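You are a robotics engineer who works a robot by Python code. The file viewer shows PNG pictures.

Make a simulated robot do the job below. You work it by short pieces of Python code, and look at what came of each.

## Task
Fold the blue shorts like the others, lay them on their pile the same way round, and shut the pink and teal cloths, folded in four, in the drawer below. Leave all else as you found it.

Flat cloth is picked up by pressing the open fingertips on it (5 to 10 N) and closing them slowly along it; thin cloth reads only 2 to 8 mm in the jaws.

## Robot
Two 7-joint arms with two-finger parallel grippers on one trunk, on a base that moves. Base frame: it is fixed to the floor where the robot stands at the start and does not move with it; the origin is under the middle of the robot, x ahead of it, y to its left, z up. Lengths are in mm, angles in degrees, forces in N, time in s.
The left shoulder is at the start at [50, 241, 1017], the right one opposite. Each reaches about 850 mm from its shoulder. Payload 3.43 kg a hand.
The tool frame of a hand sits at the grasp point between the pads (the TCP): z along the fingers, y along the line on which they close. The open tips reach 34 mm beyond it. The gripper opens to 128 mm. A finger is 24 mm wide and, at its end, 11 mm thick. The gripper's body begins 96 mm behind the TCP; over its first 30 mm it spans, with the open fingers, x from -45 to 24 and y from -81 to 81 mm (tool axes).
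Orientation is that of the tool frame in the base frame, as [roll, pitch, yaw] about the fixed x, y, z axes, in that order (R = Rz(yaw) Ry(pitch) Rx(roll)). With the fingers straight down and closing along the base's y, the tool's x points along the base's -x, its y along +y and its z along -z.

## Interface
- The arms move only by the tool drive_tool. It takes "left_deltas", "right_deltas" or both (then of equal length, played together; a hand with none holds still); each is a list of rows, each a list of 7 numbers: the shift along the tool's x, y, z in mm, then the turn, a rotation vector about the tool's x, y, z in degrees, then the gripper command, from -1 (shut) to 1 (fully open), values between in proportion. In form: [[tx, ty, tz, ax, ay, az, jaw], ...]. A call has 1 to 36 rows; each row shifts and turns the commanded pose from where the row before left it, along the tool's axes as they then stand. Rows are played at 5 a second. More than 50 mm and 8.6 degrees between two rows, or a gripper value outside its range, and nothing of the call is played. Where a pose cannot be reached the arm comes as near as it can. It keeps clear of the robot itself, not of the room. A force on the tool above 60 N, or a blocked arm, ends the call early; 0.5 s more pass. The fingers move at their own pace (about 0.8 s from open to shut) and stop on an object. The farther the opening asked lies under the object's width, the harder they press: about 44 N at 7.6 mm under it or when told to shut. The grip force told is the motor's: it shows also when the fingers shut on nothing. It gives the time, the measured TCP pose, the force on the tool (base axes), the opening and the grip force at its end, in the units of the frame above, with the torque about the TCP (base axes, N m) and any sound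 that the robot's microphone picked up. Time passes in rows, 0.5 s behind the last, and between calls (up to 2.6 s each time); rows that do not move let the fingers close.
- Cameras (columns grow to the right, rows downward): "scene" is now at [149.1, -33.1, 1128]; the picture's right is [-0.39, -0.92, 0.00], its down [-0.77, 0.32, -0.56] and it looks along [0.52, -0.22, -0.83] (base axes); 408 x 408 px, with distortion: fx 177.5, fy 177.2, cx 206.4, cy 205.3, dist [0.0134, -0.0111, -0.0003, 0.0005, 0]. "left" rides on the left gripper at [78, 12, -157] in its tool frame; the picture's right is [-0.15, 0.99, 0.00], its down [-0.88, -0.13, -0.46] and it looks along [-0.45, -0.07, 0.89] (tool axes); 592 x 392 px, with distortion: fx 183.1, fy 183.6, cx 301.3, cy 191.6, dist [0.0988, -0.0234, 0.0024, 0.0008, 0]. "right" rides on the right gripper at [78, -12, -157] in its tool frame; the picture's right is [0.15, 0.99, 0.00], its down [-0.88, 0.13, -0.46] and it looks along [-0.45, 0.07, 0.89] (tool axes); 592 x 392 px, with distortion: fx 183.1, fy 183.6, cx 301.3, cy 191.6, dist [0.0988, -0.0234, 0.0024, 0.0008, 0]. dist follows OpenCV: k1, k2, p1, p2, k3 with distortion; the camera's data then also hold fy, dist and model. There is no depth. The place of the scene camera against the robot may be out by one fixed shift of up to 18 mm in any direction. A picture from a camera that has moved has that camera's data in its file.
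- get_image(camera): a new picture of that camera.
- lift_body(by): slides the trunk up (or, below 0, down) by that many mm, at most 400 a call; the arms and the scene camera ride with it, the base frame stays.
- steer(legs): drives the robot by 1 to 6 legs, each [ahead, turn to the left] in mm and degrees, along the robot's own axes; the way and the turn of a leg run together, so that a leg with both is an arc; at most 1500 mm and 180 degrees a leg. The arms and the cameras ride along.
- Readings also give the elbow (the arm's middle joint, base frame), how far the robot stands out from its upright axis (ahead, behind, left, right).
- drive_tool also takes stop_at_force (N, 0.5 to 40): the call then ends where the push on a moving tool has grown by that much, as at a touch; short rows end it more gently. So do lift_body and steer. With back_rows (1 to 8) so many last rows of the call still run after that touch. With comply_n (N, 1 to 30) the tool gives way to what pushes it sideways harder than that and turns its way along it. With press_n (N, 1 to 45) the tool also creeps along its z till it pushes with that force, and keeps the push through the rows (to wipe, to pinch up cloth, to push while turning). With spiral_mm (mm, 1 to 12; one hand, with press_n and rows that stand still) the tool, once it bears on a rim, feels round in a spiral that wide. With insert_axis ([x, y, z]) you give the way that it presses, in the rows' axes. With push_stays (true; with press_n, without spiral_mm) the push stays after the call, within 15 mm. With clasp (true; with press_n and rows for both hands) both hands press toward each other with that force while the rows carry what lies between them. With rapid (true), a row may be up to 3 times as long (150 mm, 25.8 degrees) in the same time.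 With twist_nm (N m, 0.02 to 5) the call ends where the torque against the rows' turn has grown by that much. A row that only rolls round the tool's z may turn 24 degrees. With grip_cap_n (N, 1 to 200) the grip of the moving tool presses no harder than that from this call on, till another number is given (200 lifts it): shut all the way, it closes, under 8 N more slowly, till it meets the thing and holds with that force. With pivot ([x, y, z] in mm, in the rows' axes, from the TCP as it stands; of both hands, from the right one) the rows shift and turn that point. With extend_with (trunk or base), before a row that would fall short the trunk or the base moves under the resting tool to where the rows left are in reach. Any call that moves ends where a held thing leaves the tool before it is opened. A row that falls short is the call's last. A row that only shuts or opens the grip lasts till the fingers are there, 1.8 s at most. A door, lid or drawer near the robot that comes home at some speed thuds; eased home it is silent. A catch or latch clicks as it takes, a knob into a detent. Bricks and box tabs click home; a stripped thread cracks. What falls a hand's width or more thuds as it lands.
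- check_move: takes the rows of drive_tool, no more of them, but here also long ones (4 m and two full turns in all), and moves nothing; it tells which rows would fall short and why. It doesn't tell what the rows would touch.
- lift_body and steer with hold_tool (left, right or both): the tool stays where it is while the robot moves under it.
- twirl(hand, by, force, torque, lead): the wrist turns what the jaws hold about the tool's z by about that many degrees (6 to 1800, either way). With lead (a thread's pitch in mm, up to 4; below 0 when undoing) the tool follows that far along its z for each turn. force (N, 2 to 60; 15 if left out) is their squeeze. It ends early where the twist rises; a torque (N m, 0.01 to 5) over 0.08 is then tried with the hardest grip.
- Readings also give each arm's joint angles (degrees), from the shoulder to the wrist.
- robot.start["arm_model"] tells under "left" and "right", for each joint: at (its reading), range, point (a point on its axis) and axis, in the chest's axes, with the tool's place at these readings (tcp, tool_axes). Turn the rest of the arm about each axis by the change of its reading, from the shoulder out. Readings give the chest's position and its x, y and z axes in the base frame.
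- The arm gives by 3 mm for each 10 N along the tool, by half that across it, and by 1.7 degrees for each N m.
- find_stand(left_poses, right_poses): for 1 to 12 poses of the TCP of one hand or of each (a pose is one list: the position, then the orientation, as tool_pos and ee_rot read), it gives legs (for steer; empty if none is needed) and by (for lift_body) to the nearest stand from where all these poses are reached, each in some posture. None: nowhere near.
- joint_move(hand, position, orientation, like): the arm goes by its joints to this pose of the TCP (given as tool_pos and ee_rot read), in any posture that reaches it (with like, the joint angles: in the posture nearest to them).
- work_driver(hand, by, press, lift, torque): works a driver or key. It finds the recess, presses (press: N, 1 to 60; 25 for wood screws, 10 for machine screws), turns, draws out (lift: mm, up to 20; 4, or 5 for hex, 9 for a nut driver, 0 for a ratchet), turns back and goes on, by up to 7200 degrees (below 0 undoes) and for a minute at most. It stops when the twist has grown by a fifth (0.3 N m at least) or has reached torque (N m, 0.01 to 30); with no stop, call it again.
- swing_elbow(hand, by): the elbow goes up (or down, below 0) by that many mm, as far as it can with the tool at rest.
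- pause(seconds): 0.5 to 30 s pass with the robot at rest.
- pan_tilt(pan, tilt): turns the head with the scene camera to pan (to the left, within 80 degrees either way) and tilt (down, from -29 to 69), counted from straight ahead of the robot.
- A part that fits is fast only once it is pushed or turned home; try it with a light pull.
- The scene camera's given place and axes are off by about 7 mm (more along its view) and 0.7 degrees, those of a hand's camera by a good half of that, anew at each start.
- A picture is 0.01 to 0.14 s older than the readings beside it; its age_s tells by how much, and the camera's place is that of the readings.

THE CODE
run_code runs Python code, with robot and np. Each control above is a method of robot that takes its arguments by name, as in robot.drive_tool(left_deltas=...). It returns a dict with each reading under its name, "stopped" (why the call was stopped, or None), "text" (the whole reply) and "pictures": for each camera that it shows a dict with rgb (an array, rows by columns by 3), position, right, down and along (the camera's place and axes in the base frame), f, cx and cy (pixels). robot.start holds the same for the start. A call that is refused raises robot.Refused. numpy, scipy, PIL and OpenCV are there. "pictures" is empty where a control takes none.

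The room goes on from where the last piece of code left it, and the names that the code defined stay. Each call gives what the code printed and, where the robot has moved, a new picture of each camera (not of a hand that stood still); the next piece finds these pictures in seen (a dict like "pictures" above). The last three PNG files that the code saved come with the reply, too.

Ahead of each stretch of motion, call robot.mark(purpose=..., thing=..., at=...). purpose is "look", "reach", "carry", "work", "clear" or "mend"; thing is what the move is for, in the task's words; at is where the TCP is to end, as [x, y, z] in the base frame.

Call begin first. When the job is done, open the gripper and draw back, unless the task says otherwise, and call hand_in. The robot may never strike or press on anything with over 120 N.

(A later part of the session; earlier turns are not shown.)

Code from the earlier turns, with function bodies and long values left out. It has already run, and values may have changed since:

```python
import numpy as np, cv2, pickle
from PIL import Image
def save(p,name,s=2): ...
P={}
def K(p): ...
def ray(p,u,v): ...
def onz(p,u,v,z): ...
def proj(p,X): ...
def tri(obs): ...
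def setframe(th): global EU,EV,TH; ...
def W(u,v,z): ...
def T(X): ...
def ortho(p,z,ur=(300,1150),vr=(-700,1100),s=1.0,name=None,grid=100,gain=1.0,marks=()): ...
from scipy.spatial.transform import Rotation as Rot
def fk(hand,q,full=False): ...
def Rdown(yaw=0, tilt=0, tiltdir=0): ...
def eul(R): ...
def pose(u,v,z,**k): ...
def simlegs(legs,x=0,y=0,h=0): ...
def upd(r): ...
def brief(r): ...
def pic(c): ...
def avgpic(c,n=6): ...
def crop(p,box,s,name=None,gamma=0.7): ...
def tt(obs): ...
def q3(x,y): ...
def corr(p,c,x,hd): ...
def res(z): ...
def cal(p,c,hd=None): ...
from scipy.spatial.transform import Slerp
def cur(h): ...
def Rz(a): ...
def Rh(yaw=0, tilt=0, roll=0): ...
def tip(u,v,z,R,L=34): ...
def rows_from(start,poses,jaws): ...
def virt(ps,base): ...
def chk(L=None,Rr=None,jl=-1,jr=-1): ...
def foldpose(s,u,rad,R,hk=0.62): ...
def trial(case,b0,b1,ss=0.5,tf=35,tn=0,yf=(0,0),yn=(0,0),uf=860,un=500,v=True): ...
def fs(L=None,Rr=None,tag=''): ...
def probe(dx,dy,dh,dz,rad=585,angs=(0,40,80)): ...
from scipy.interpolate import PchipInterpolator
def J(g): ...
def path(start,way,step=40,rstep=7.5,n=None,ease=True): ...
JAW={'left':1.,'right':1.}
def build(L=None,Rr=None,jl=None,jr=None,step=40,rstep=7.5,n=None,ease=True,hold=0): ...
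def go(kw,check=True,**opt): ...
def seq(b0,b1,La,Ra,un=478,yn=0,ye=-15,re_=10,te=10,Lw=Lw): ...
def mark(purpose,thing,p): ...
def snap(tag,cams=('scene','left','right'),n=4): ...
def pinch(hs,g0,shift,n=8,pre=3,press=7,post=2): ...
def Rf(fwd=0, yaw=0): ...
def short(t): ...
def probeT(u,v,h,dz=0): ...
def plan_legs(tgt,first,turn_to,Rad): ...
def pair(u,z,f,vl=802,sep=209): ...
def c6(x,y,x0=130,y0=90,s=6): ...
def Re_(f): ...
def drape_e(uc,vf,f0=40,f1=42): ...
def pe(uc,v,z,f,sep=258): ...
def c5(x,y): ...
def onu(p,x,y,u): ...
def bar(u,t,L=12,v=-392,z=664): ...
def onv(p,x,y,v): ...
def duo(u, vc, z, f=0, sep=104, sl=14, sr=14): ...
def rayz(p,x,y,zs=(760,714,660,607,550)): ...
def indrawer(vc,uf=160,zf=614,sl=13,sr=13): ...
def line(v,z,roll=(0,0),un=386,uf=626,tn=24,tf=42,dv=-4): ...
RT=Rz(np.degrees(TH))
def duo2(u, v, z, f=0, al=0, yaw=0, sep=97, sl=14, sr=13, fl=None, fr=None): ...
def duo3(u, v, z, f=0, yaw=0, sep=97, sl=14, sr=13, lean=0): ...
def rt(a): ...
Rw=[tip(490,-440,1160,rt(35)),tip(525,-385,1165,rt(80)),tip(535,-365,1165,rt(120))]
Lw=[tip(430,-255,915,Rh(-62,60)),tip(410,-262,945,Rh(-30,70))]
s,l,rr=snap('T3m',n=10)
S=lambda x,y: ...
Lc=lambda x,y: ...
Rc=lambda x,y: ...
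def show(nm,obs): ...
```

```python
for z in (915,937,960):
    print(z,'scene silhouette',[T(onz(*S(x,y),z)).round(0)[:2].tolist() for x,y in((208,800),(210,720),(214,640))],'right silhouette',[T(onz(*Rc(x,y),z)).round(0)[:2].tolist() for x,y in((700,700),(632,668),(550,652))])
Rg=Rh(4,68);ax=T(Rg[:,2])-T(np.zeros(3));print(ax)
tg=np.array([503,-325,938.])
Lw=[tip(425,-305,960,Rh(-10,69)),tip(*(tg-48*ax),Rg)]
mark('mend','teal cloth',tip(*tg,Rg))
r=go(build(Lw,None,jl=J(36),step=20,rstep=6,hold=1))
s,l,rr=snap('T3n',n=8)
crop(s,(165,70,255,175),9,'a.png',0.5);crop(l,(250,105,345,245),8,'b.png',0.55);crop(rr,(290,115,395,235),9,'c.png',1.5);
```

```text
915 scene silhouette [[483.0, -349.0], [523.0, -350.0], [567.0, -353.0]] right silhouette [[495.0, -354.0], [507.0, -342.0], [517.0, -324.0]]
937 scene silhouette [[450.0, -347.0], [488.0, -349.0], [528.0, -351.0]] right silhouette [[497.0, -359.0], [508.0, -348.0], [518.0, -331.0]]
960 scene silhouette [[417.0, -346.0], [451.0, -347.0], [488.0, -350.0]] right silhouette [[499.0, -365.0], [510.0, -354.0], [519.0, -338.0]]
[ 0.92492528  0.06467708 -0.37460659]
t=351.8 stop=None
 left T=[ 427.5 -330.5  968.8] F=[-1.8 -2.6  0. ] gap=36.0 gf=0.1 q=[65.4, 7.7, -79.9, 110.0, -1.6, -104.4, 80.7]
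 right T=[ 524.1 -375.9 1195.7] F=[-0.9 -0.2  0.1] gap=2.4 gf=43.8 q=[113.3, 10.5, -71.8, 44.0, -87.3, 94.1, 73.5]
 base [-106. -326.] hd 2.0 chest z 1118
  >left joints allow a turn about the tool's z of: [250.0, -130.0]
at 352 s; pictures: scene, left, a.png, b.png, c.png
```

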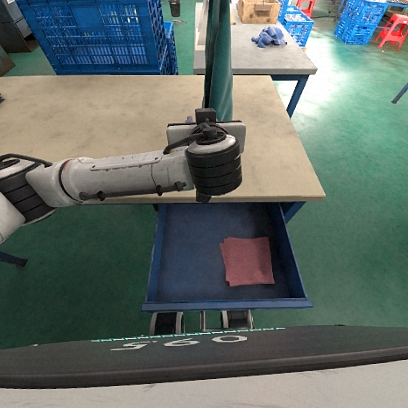

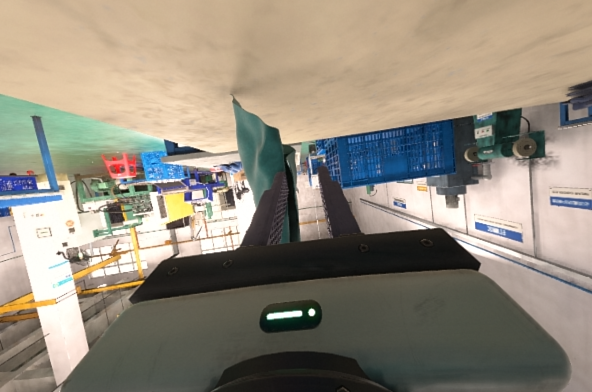

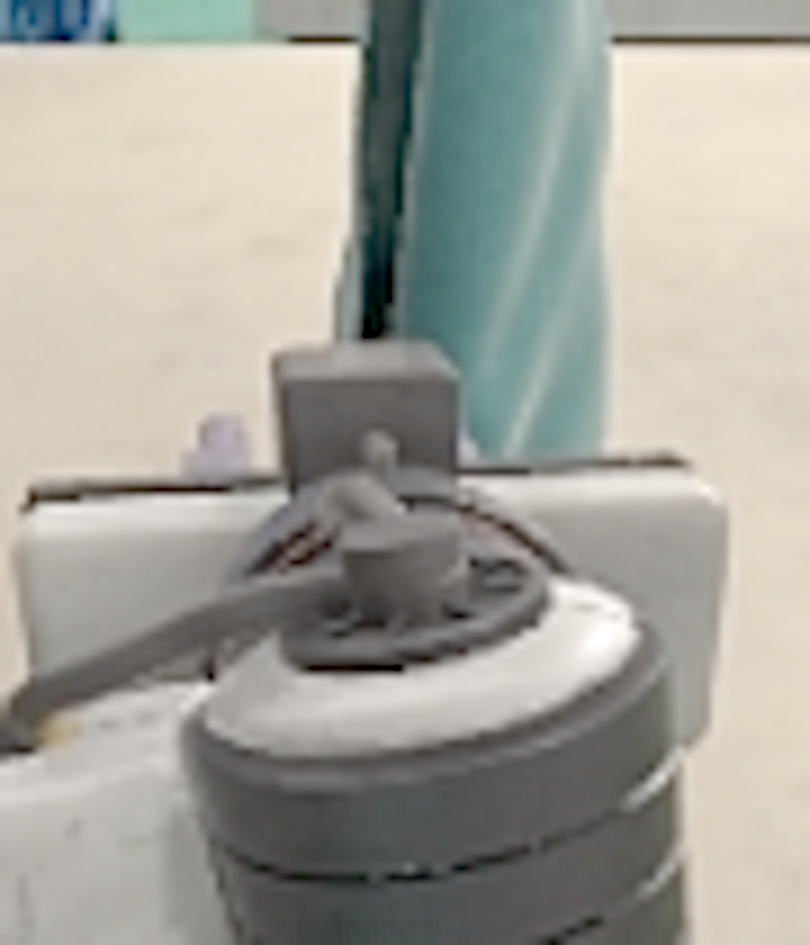

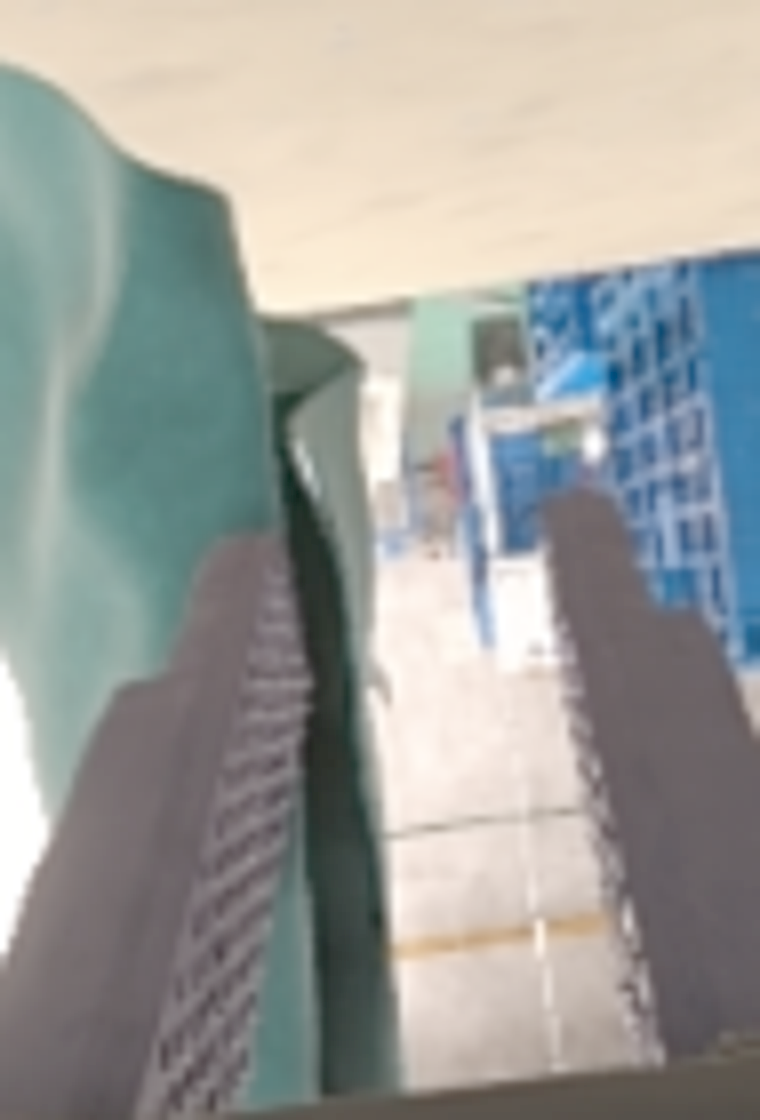

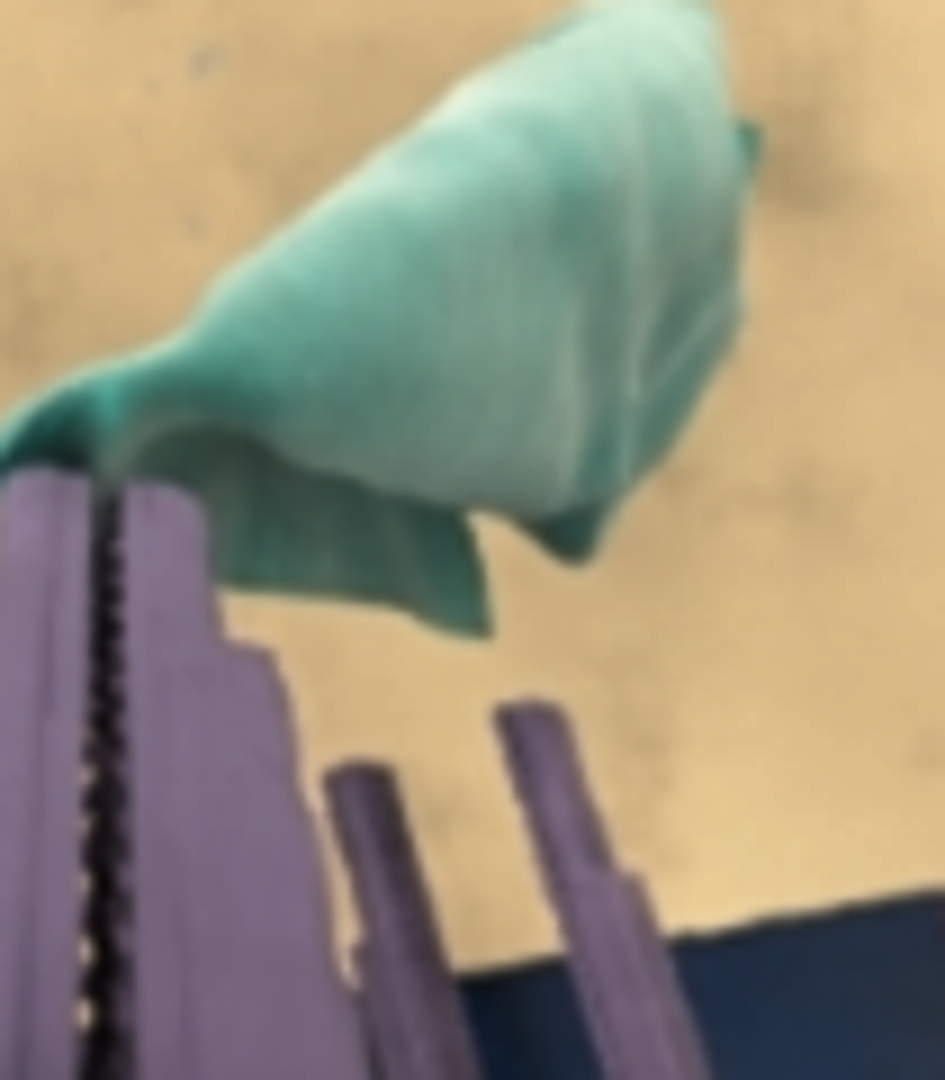

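```python
Lc=lambda x,y:(l,*c6(x,y,250,105,8));Rc=lambda x,y:(rr,*c6(x,y,290,115,9))
pL,RL=cur('left')
def tool(X): return (RL.T@(W(*X)-pL)).round(1)
for nm,obs in [('corner',[Lc(287,420),Rc(493,637)]),('corner3',[Lc(287,420),Rc(493,637),(P['lT3m'],*c6(262,520,250,105,8))]),('corner ll',[Lc(287,420),(P['lT3m'],*c6(262,520,250,105,8))]),('vert',[Lc(345,610),Rc(400,607)]),('bot',[Lc(330,385),Rc(470,512)]),('other',[Lc(225,195),Rc(582,565)]),('rtip',[Lc(250,535),Rc(530,702)]),('ltip',[Lc(580,490),Rc(360,763)])]:
    X,e=tt(obs);print(nm,X,e,'tool',tool(X))
print('tool y in table',T(RL[:,1])-T(np.zeros(3)),'tool x',T(RL[:,0])-T(np.zeros(3)))
```

```text
corner [ 475.9 -341.1  929.9] [[2.1, 0.3], [1.1, -0.3]] tool [ 18.3 -14.4  58.5]
corner3 [ 475.9 -341.3  931.3] [[2.0, 1.5], [1.1, -0.2], [-0.1, -0.9]] tool [ 17.  -14.6  58. ]
corner ll [ 477.7 -343.4  930.9] [[0.4, 1.5], [-0.4, -1.1]] tool [ 16.8 -16.8  59.7]
vert [ 494.3 -334.3  960.8] [[4.0, 0.8], [2.4, -0.8]] tool [-17.4  -9.   64.5]
bot [ 507.9 -338.8  920.2] [[-1.4, -0.2], [-0.8, 0.3]] tool [ 15.3 -14.6  91.9]
other [ 483.  -352.6  892.9] [[-3.6, -0.4], [-1.8, 0.4]] tool [ 50.3 -26.4  78.1]
rtip [ 460.3 -348.5  946.6] [[1.6, 0.2], [0.8, -0.2]] tool [  8.9 -20.5  37.3]
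ltip [ 456.9 -301.5  947.1] [[1.8, 0.5], [0.8, -0.4]] tool [ 8.3 26.6 37.4]
tool y in table [-7.84590957e-02  9.96917334e-01 -5.55111512e-17] tool x [-0.37345181 -0.02939129 -0.92718385]
at 352 s; pictures: none, as the robot has not moved
```

```python
j=J(36)
rows=[[3,-3.5,6,0,0,0,j],[2,-2,10,0,0,0,j],[0,0,13,0,0,0,j],[0,0.5,10,0,0,0,j],[0,1,5,0,0,0,J(26)],[0,-1,0,0,0,0,J(14)],[0,-1,0,0,0,0,-1],[0,0,0,0,0,0,-1],[0,0,0,0,0,0,-1]]
r=go({'left_deltas':rows})
s,l,rr=snap('T3o',n=6)
crop(l,(220,85,365,245),6,'b.png',0.55);crop(rr,(290,105,395,235),8,'c.png',1.5);
```

```text
t=353.7 stop=None
 left T=[ 466.4 -332.7  947. ] F=[-0.8 -4.2 -1.6] gap=1.9 gf=43.5 q=[64.4, 7.9, -79.8, 101.8, -2.4, -95.6, 80.6]
 right T=[ 524.  -375.9 1195.9] F=[-0.8 -0.2  0.1] gap=2.4 gf=44.4 q=[113.4, 10.5, -71.8, 44.0, -87.3, 94.1, 73.5]
 base [-106. -326.] hd 2.0 chest z 1118
  >left joints allow a turn about the tool's z of: [250.0, -130.0]
at 354 s; pictures: scene, left, b.png, c.png
```

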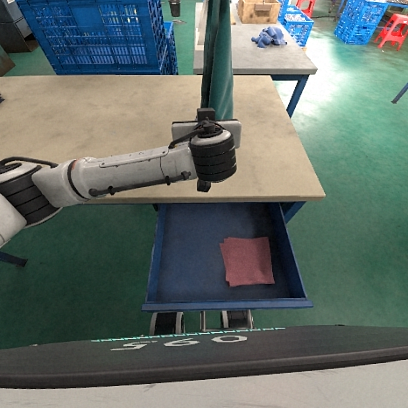

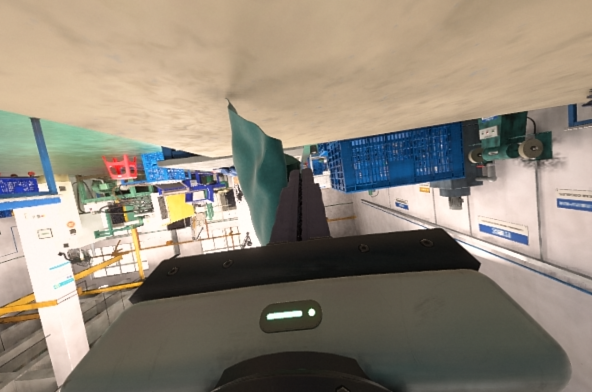

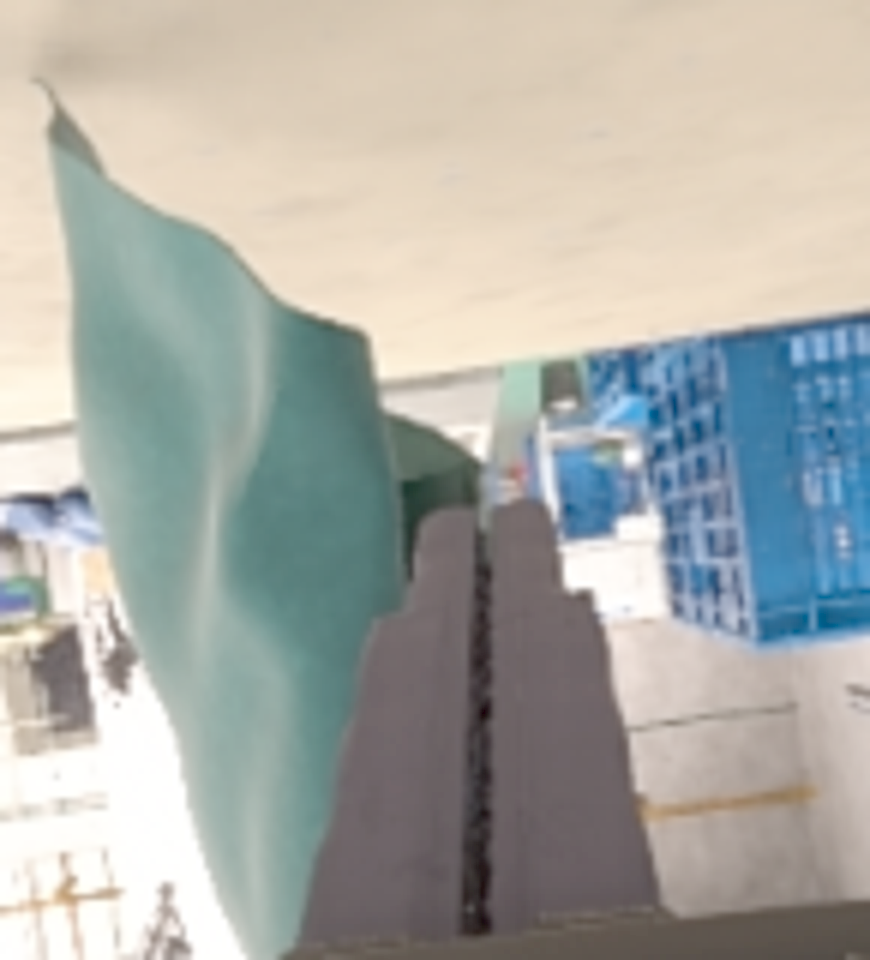

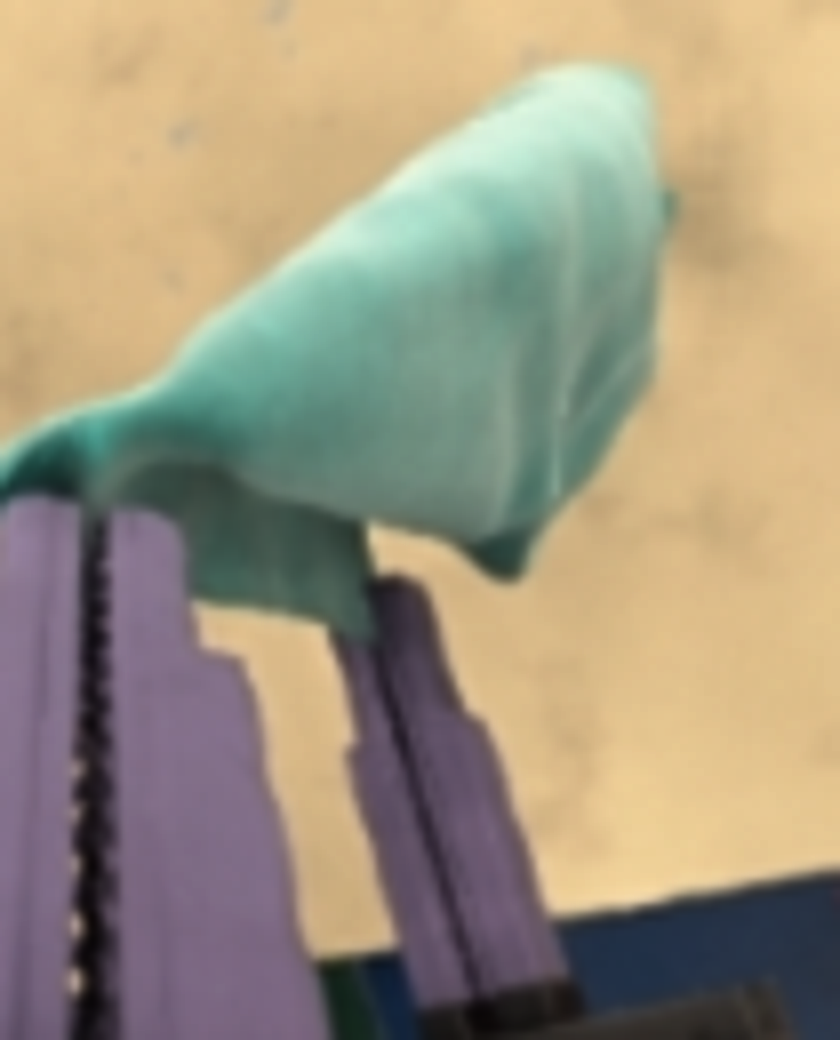

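```python
def RF(lean,roll=0):
    # closing along v, camera on the far side; fingers leaning forward by lean, and toward +v by roll
    return RT@Rot.from_euler('x',roll,degrees=True).as_matrix()@RT.T@Rh(-180,-lean)
for lean in (15,20,25,30,35):
  for v in (-250,-330):
    Lw=[tip(500,-270,980,Rh(-50,50)),tip(560,-220,1050,Rh(-115,15,20)),tip(625,v,1110,RF(lean+10)),tip(625,v-140,940,RF(lean)),tip(625,v,812,RF(lean))]
    Rw=[tip(490,-400,1150,rt(110)),tip(430,-400,1110,RF(20,12)),tip(380,v,1080,RF(20)),tip(380,v-140,920,RF(15)),tip(380,v,812,RF(13))]
    print(lean,v,short(chk(Lw,Rw)['text']))
```

```text
15 -250 [('left', '3, 4, 5 ', 'the arm is stretched', '76.0')]
15 -330 [('left', '3, 4, 5 ', 'joint 4 at its end (1 is at the shoulder)', '123.0')]
20 -250 [('left', '3, 4, 5 ', 'the arm is stretched', '67.0')]
20 -330 [('left', '3, 4, 5 ', 'the arm is stretched', '115.0')]
25 -250 [('left', '3, 4, 5 ', 'the arm would meet the other arm', '5.0'), ('right', '3, 5 ', 'the arm would meet the other arm', '9.0')]
25 -330 [('left', '3, 4, 5 ', 'the arm is stretched', '96.0')]
30 -250 [('left', '3, 4, 5 ', 'the arm would meet the other arm', '6.0'), ('right', '3, 5 ', 'the arm would meet the other arm', '9.0')]
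30 -330 [('left', '3, 4, 5 ', 'the arm would meet the other arm', '18.0'), ('right', '3, 4, 5 ', 'the arm would meet the other arm', '10.0')]
35 -250 [('left', '4 ', 'joint 2 at its end (1 is at the shoulder)', '10.0')]
35 -330 [('left', '3, 4, 5 ', 'the arm would meet the other arm', '22.0'), ('right', '3, 4, 5 ', 'the arm would meet the other arm', '10.0')]
at 354 s; pictures: scene
```

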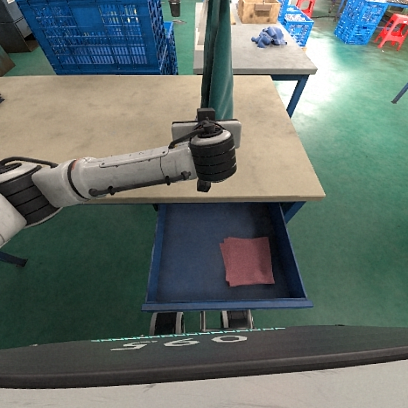

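```python
for ll,lr,rl,rr_ in [(32,26,-10,12),(36,28,-10,12),(40,30,-10,12),(36,28,0,15),(40,30,0,15),(36,22,-15,20)]:
  for v in (-230,-280):
    Lw=[tip(500,-270,980,Rh(-50,50)),tip(560,-220,1050,Rh(-115,15,20)),tip(612,v+30,1110,RF(ll+6,rl)),tip(612,v-160,940,RF(ll,rl)),tip(612,v,812,RF(ll,rl))]
    Rw=[tip(490,-400,1150,rt(110)),tip(430,-400,1110,RF(20,12)),tip(358,v+30,1080,RF(lr,rr_)),tip(358,v-160,920,RF(lr,rr_)),tip(358,v,812,RF(lr,rr_))]
    print((ll,lr,rl,rr_),v,short(chk(Lw,Rw)['text']))
```

```text
(32, 26, -10, 12) -230 every row is in reach
(32, 26, -10, 12) -280 [('left', '4 ', "the arm would meet the robot's body", '42.0')]
(36, 28, -10, 12) -230 every row is in reach
(36, 28, -10, 12) -280 [('left', '4 ', "the arm would meet the robot's body", '17.0')]
(40, 30, -10, 12) -230 every row is in reach
(40, 30, -10, 12) -280 every row is in reach
(36, 28, 0, 15) -230 every row is in reach
(36, 28, 0, 15) -280 [('left', '4, 5 ', "the arm would meet the robot's body", '67.0')]
(40, 30, 0, 15) -230 every row is in reach
(40, 30, 0, 15) -280 [('left', '4, 5 ', "the arm would meet the robot's body", '45.0')]
(36, 22, -15, 20) -230 every row is in reach
(36, 22, -15, 20) -280 every row is in reach
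at 354 s; pictures: scene
```

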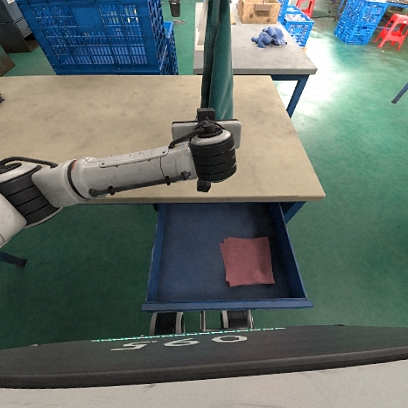

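```python
def lean(R,f=0,ro=0): return RT@Rot.from_euler('x',ro,degrees=True).as_matrix()@Rot.from_euler('y',-f,degrees=True).as_matrix()@RT.T@R
Rw=[tip(520,-385,1165,rt(116)),tip(485,-385,1160,rt(110)),tip(430,-340,1135,rt(102)),tip(385,-270,1105,RF(25,15)),tip(360,-215,1088,RF(26,14))]
Lw=[tip(495,-275,965,Rh(-38,58)),tip(515,-195,1030,lean(Rh(-88,32),8)),tip(570,-160,1095,lean(Rh(-128,12),22,-8)),tip(598,-180,1115,lean(Rh(-157,0),32,-14)),tip(603,-215,1115,RF(36,-14))]
def sync(Lw,Rw,n,step=30,rstep=7.5,hold=0,jl=None,jr=None,a=0.12):
    # both hands pass their k-th waypoints at the same time
    A={'left':[cur('left')]+Lw,'right':[cur('right')]+Rw}
    d=np.zeros(len(Lw))
    for ps in A.values():
        d=np.maximum(d,[max(np.linalg.norm(ps[i+1][0]-ps[i][0])/step,np.degrees(Rot.from_matrix(ps[i][1].T@ps[i+1][1]).magnitude())/rstep,1e-3) for i in range(len(Lw))])
    t=np.r_[0,np.cumsum(d)]
    if n is None: n=int(np.ceil(t[-1]*1.16))+1
    x=np.arange(1,n+1)/n;x=np.where(x<a,x*x/(2*a),np.where(x>1-a,(1-a)-(1-x)**2/(2*a),x-a/2))/(1-a);q=np.clip(x*t[-1],0,t[-1])
    kw={};tips={}
    for h,j in(('left',jl),('right',jr)):
        ps=A[h];Xt=PchipInterpolator(t,np.array([p[0]+34*p[1][:,2] for p in ps]))(q);Ri=Slerp(t,Rot.from_matrix([p[1] for p in ps]))(q).as_matrix()
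        po=[(X-34*R[:,2],R) for X,R in zip(Xt,Ri)];po+=[po[-1]]*hold;tips[h]=Xt
        kw[h+'_deltas']=rows_from(cur(h),po,JAW[h] if j is None else j)
    dd=np.linalg.norm(tips['left']-tips['right'],axis=1)
    print('rows',n+hold,'sep',dd.min().round(0),dd.max().round(0),'max turn',max(np.linalg.norm(np.array(v)[:,3:6],axis=1).max() for v in kw.values()).round(1))
    return kw
kw=sync(Lw,Rw,None,hold=1)
print(short(robot.check_move(**kw)['text']))
```

```text
rows 33 sep 225.0 244.0 max turn 7.0
every row is in reach
at 354 s; pictures: scene
```

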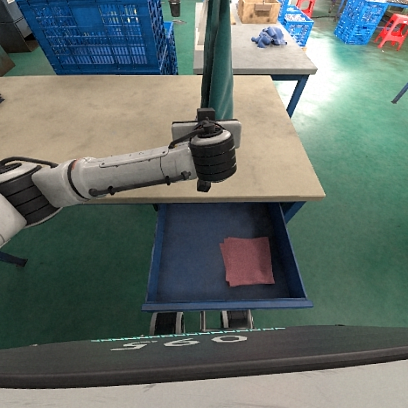

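```python
mark('mend','teal cloth',Lw[-1])
r=go(kw)
s,l,rr=snap('T3p',n=6)
save(s,'s.png',2)
Image.fromarray(np.vstack([crop(l,(120,0,480,280),3),crop(rr,(120,0,480,280),3)])).save('h.png')
```

```text
t=360.5 stop=None
 left T=[ 583.4 -208.5 1142.1] F=[ 0.5 -2.1 -1.9] gap=1.9 gf=44.2 q=[108.1, 18.0, -80.7, 56.8, 83.9, -75.9, -136.5]
 right T=[ 344.  -222.2 1117.6] F=[ 0.6 -0.   0.4] gap=2.4 gf=43.9 q=[112.4, 4.4, -76.1, 89.8, -93.5, 91.7, 92.2]
 base [-106. -326.] hd 2.0 chest z 1118
  >left joints allow a turn about the tool's z of: [30.0, -310.0]
  >right joints allow a turn about the tool's z of: [80.0, -260.0]
at 362 s; pictures: scene, right, left, s.png, h.png
```

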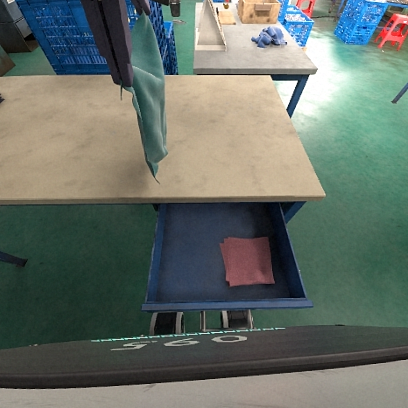

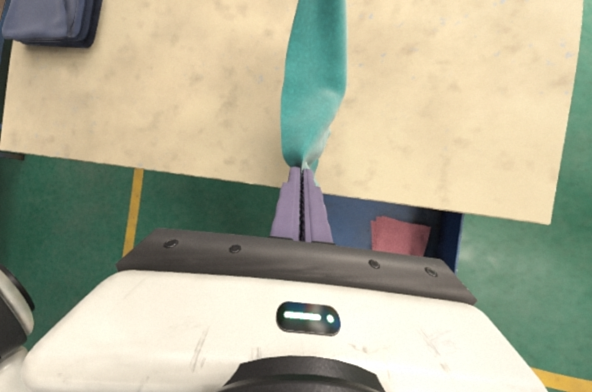

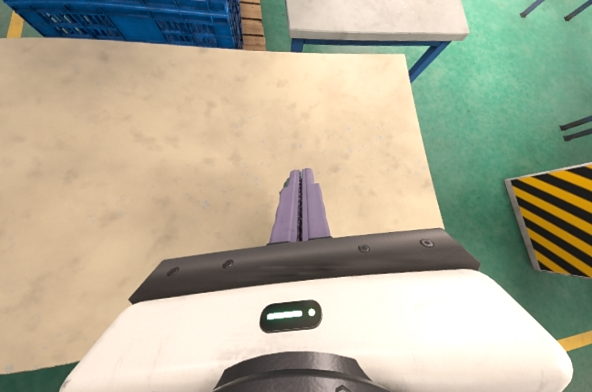

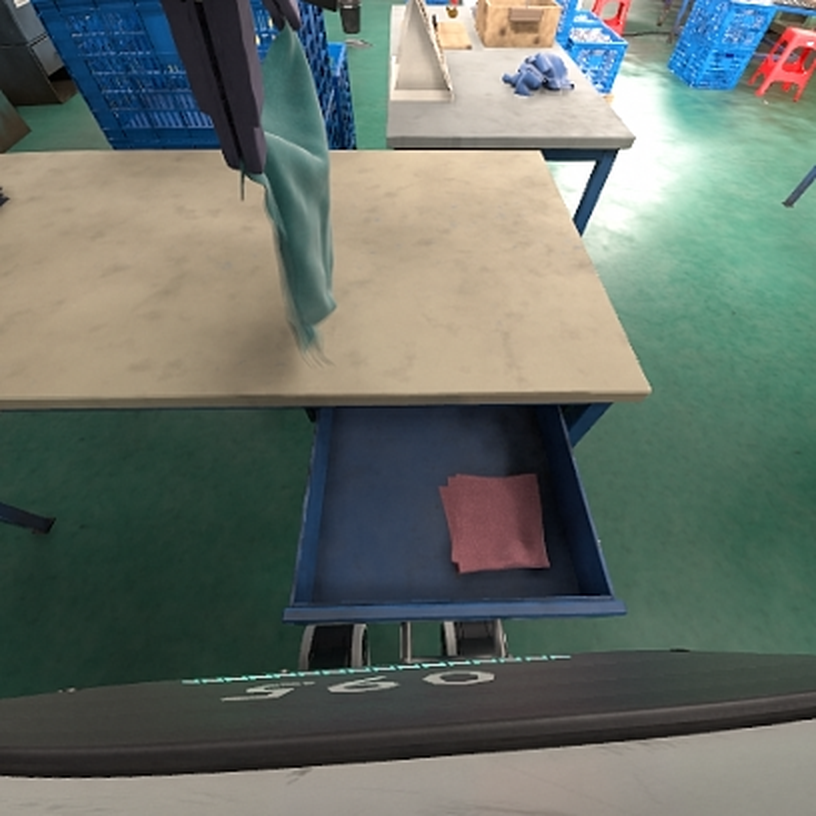

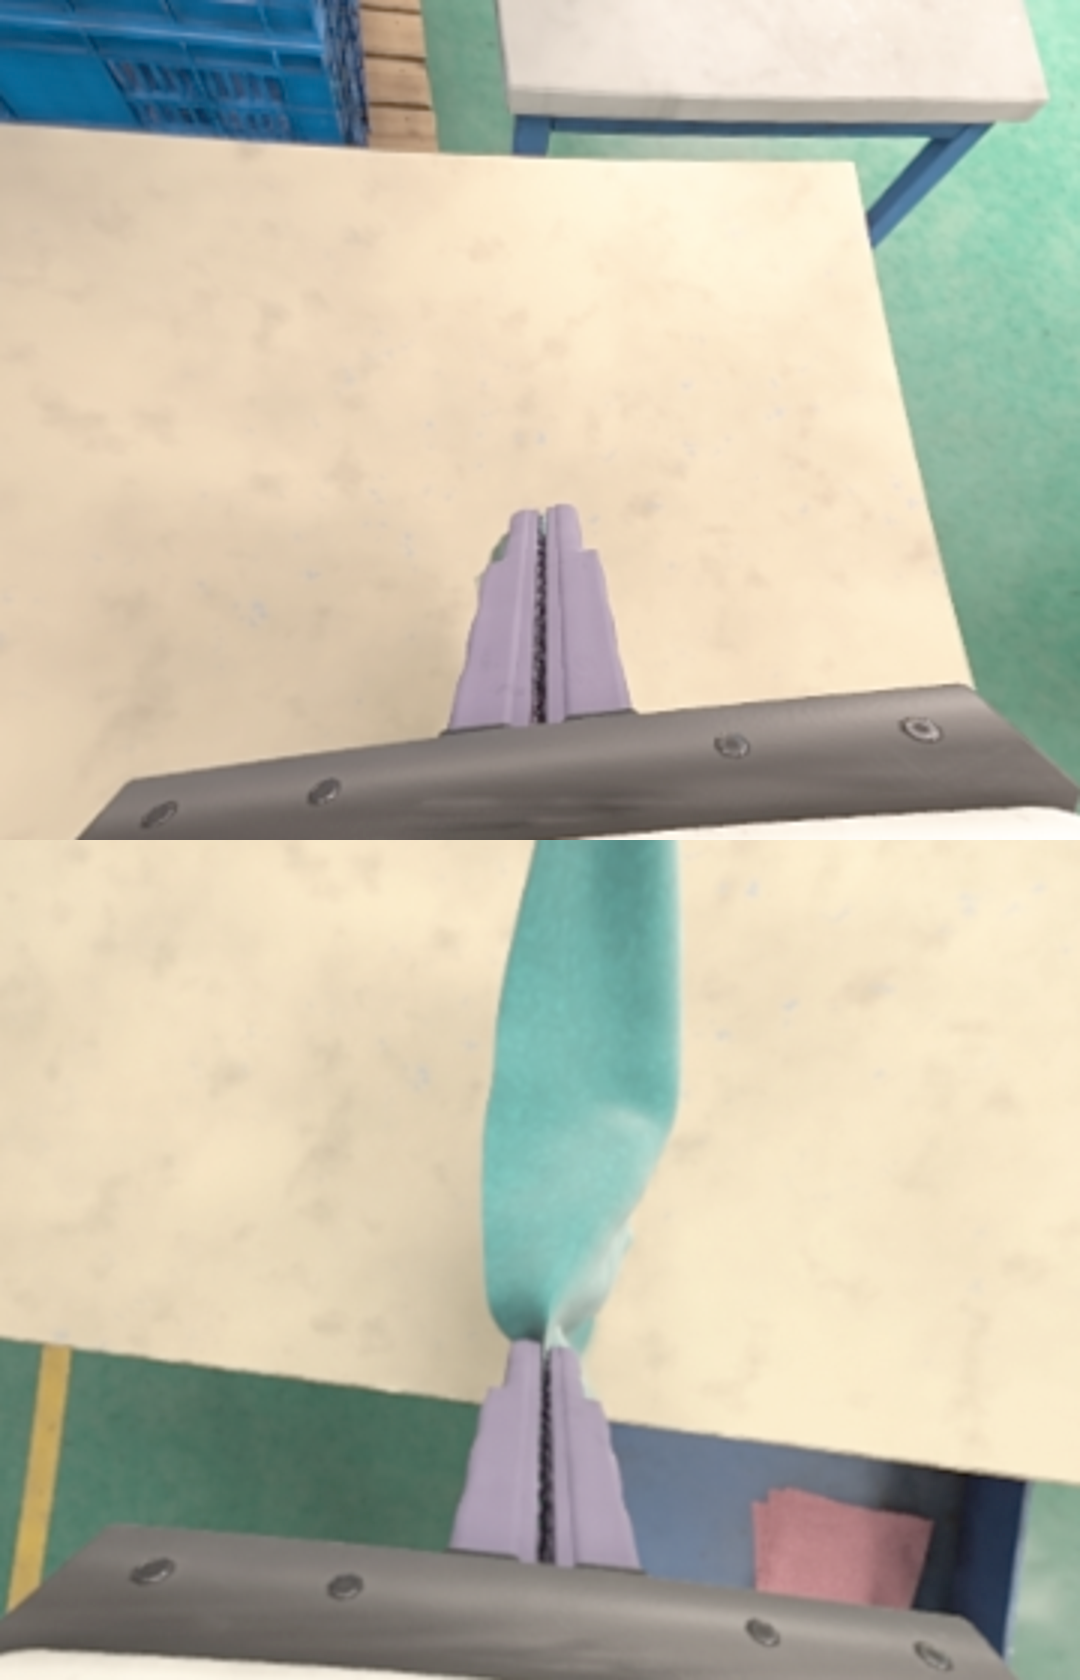

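```python
s,l,rr=snap('T3q',n=10)
crop(s,(95,0,190,195),6,'a.png',0.5);crop(rr,(260,0,370,200),6,'c.png',1.2)
for nm,p in(('s',s),('l',l),('r',rr)): print(nm,T(p['position']).round(0))
for X in [(603,-215,1115),(360,-215,1088),(340,-215,830),(620,-215,830)]: print(X,((proj(s,W(*X))[0]-[95,0])*6).round(0))
```

```text
s [  55. -331. 1208.]
l [ 553. -179. 1313.]
r [ 345. -254. 1290.]
(603, -215, 1115) [292.  41.]
(360, -215, 1088) [157. 444.]
(340, -215, 830) [ 378. 1144.]
(620, -215, 830) [436. 757.]
at 362 s; pictures: a.png, c.png
```

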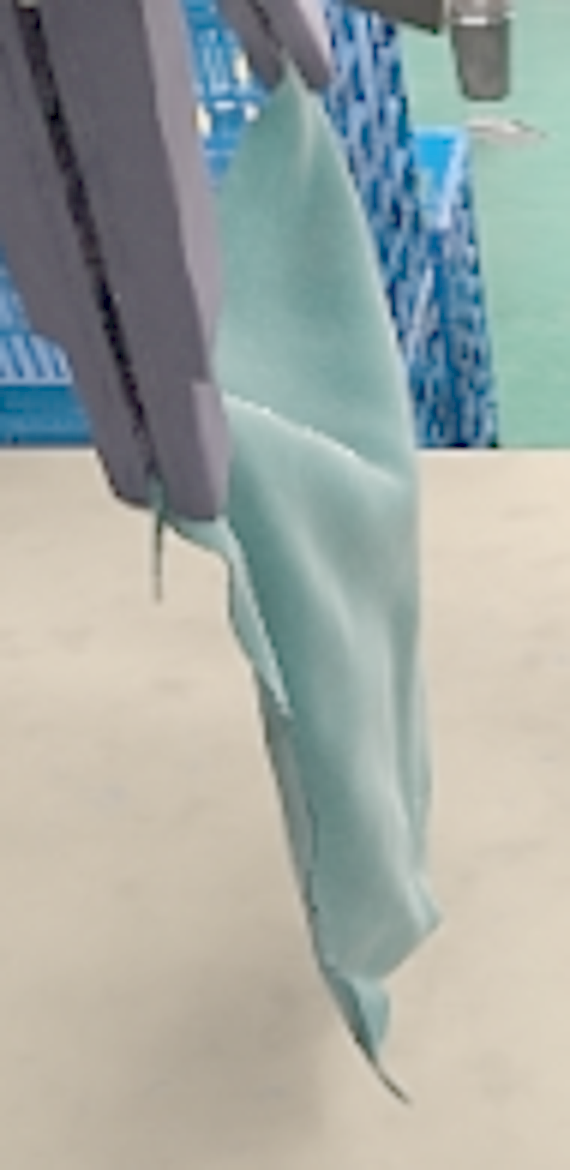

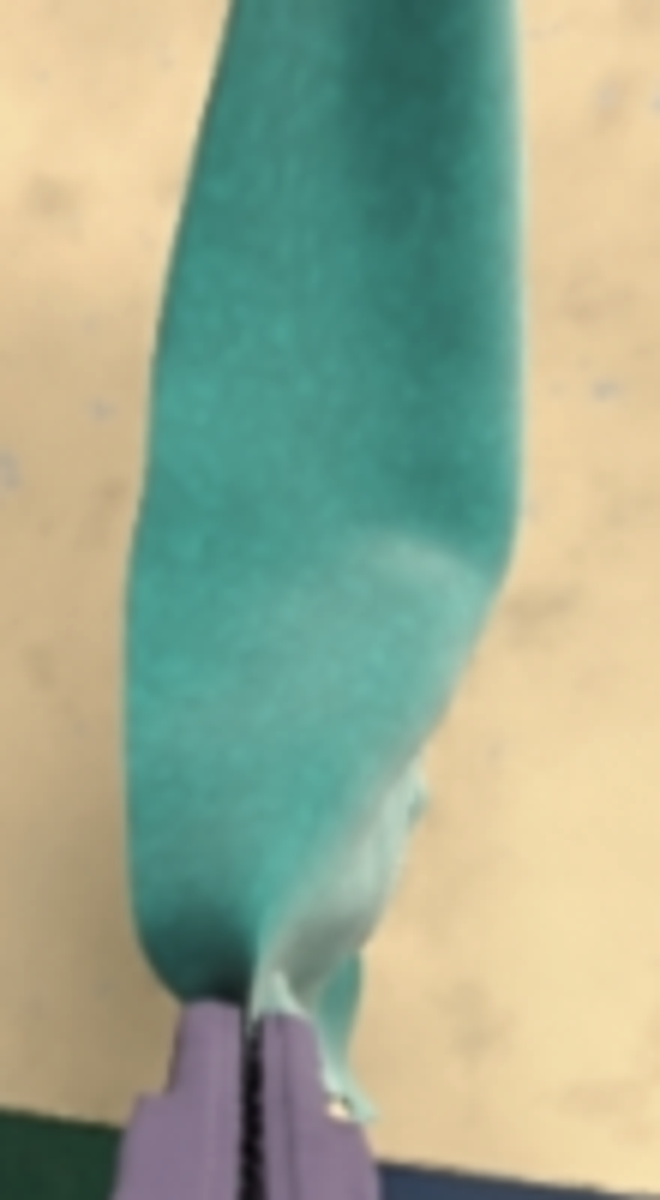

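```python
S=lambda x,y:(s,*c6(x,y,95,0,6));Rc=lambda x,y:(rr,*c6(x,y,260,0,6))
print('near low',tt([S(410,1103),Rc(375,1118)]))
print('wave',tt([S(440,918),Rc(425,800)]))
print('kink',tt([S(413,483),Rc(505,575)]))
for v in (-215,-230,-245): print(v,'far low?',T(onv(*S(428,830),v)).round(0) if True else 0)
print('lip',T(onv(*S(157,600),-215)).round(0),T(onu(*S(157,600),345)).round(0))
for y,x in((0,235),(300,160),(600,127),(900,135)): print('top edge',[T(onz(*Rc(x,y),z)).round(0).tolist() for z in (1075,1090)])
```

```text
near low (array([ 357.3, -225.1,  838.2]), [[-1.0, 0.2], [1.1, -0.1]])
wave (array([ 489.4, -225.9,  826.9]), [[-0.4, 0.1], [0.5, -0.1]])
kink (array([ 476.5, -250.8, 1030.9]), [[-1.3, 0.3], [2.1, -0.5]])
-215 far low? [ 339. -491.  830.]
-230 far low? [ 277. -467.  878.]
-245 far low? [ 215. -443.  927.]
lip [ 148. -361. 1069.] [ 169. -365. 1059.]
top edge [[554.0, -184.0, 1075.0], [539.0, -189.0, 1090.0]]
top edge [[502.0, -176.0, 1075.0], [491.0, -182.0, 1090.0]]
top edge [[446.0, -176.0, 1075.0], [439.0, -182.0, 1090.0]]
top edge [[388.0, -185.0, 1075.0], [385.0, -190.0, 1090.0]]
at 362 s; pictures: none, as the robot has not moved
```

```python
def pair(v,z,dv=0,dz=33,uR=356,uL=613,lL=35,lR=24,rL=-16,rR=16): return tip(uL,v+dv,z+dz,RF(lL,rL)),tip(uR,v,z,RF(lR,rR))
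ws=[pair(-208,1056),pair(-228,1038),pair(-270,1027),pair(-325,997),pair(-380,952),pair(-420,908)]
kw=sync([w[0] for w in ws],[w[1] for w in ws],None,step=16,hold=1)
mark('work','teal cloth',ws[-1][0])
r=go(kw)
s,l,rr=snap('T3r',n=6)
save(s,'s.png',2)
Image.fromarray(np.vstack([crop(l,(120,0,480,280),3),crop(rr,(120,0,480,280),3)])).save('h.png')
```

```text
rows 24 sep 248.0 260.0 max turn 1.1
t=367.4 stop=None
 left T=[ 593.5 -411.7  966.6] F=[-0.3 -1.7  0.2] gap=1.9 gf=43.9 q=[93.4, -10.6, -88.8, 38.7, 72.6, -59.3, -122.7]
 right T=[ 343.1 -429.3  938. ] F=[-0.9 -0.3  1.8] gap=2.4 gf=44.1 q=[90.6, 48.6, -84.8, 127.5, -108.4, 75.9, 86.4]
 base [-106. -326.] hd 2.0 chest z 1117
  >left joints allow a turn about the tool's z of: [50.0, -300.0]
  >right joints allow a turn about the tool's z of: [90.0, -260.0]
at 367 s; pictures: scene, right, left, s.png, h.png
```

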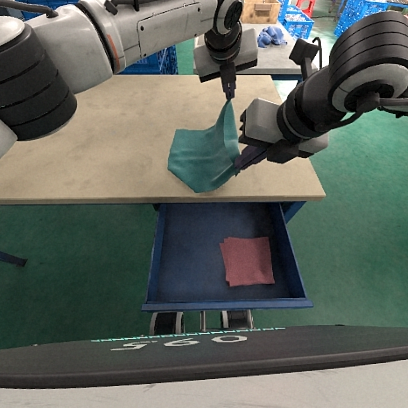

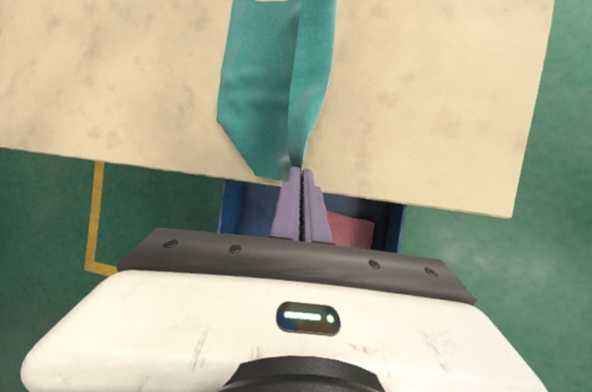

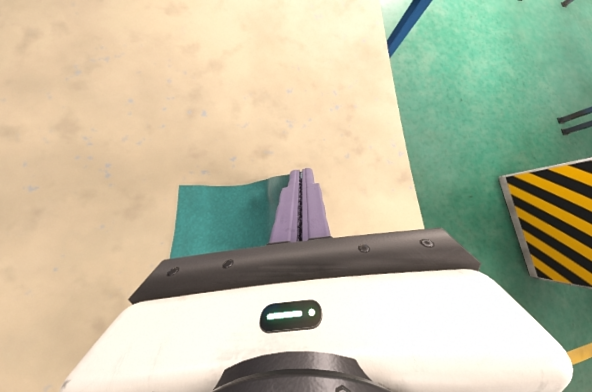

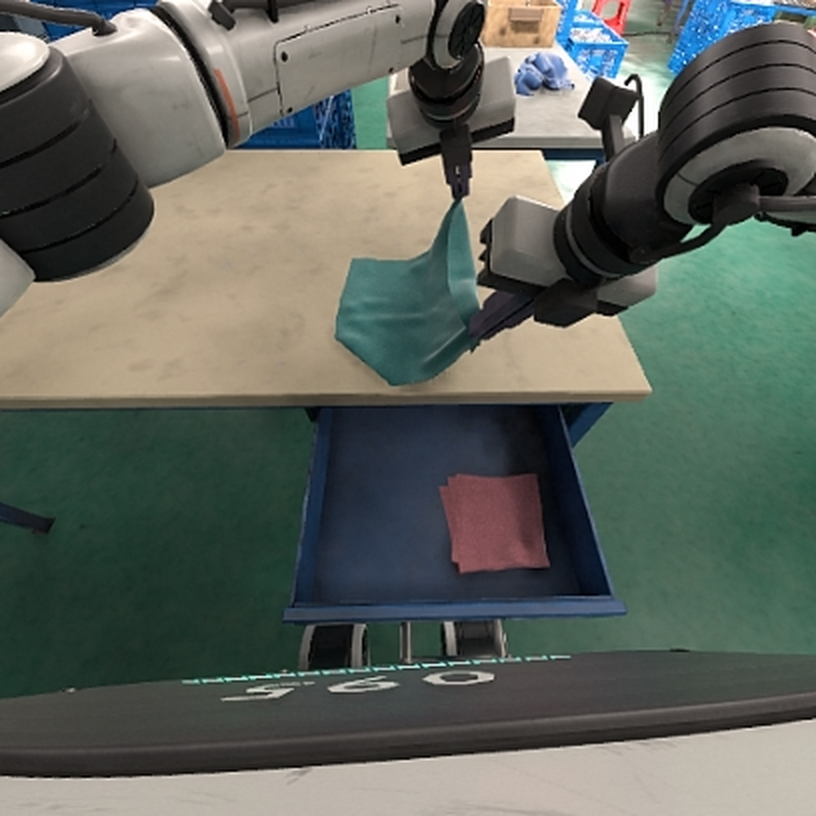

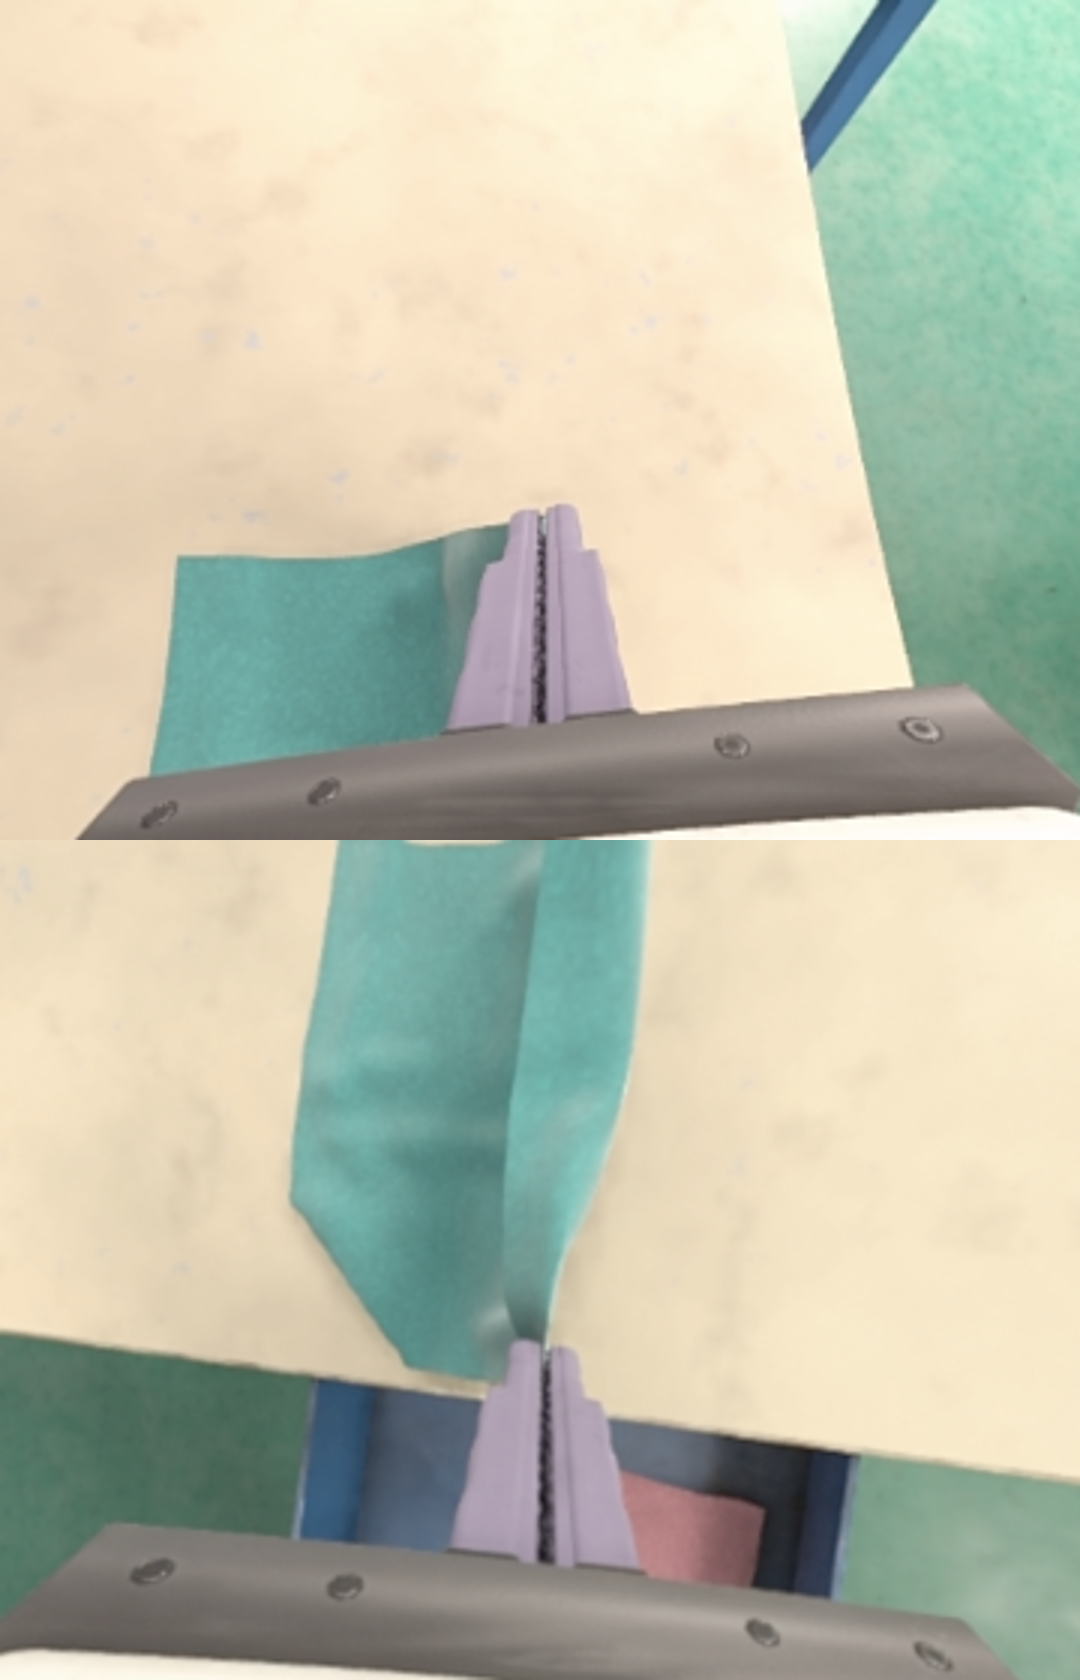

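```python
ws=[pair(-375,962,dz=15,lR=22),pair(-325,1015,dz=-5,lR=19,rR=14),pair(-285,1062,dz=-24,lR=17,rR=12,uR=358,uL=612)]
kw=sync([w[0] for w in ws],[w[1] for w in ws],None,step=22,hold=1)
mark('mend','teal cloth',ws[-1][1])
r=go(kw)
s,l,rr=snap('T3s',n=6)
crop(s,(115,20,235,205),6,'a.png',0.5);crop(rr,(220,0,380,210),5,'c.png',1.2);
```

```text
rows 13 sep 255.0 258.0 max turn 1.0
t=370.5 stop=None
 left T=[ 593.8 -276.8 1064.6] F=[-0.3 -0.9 -0.4] gap=1.9 gf=43.7 q=[101.8, 11.5, -84.8, 56.2, 81.3, -67.8, -129.8]
 right T=[ 347.3 -291.9 1094.1] F=[-2.8  0.3  0.9] gap=2.4 gf=44.0 q=[109.0, 15.4, -76.1, 94.3, -85.4, 93.3, 84.9]
 base [-106. -326.] hd 2.0 chest z 1119
  >left joints allow a turn about the tool's z of: [40.0, -330.0]
  >right joints allow a turn about the tool's z of: [90.0, -250.0]
at 372 s; pictures: scene, right, left, a.png, c.png
```

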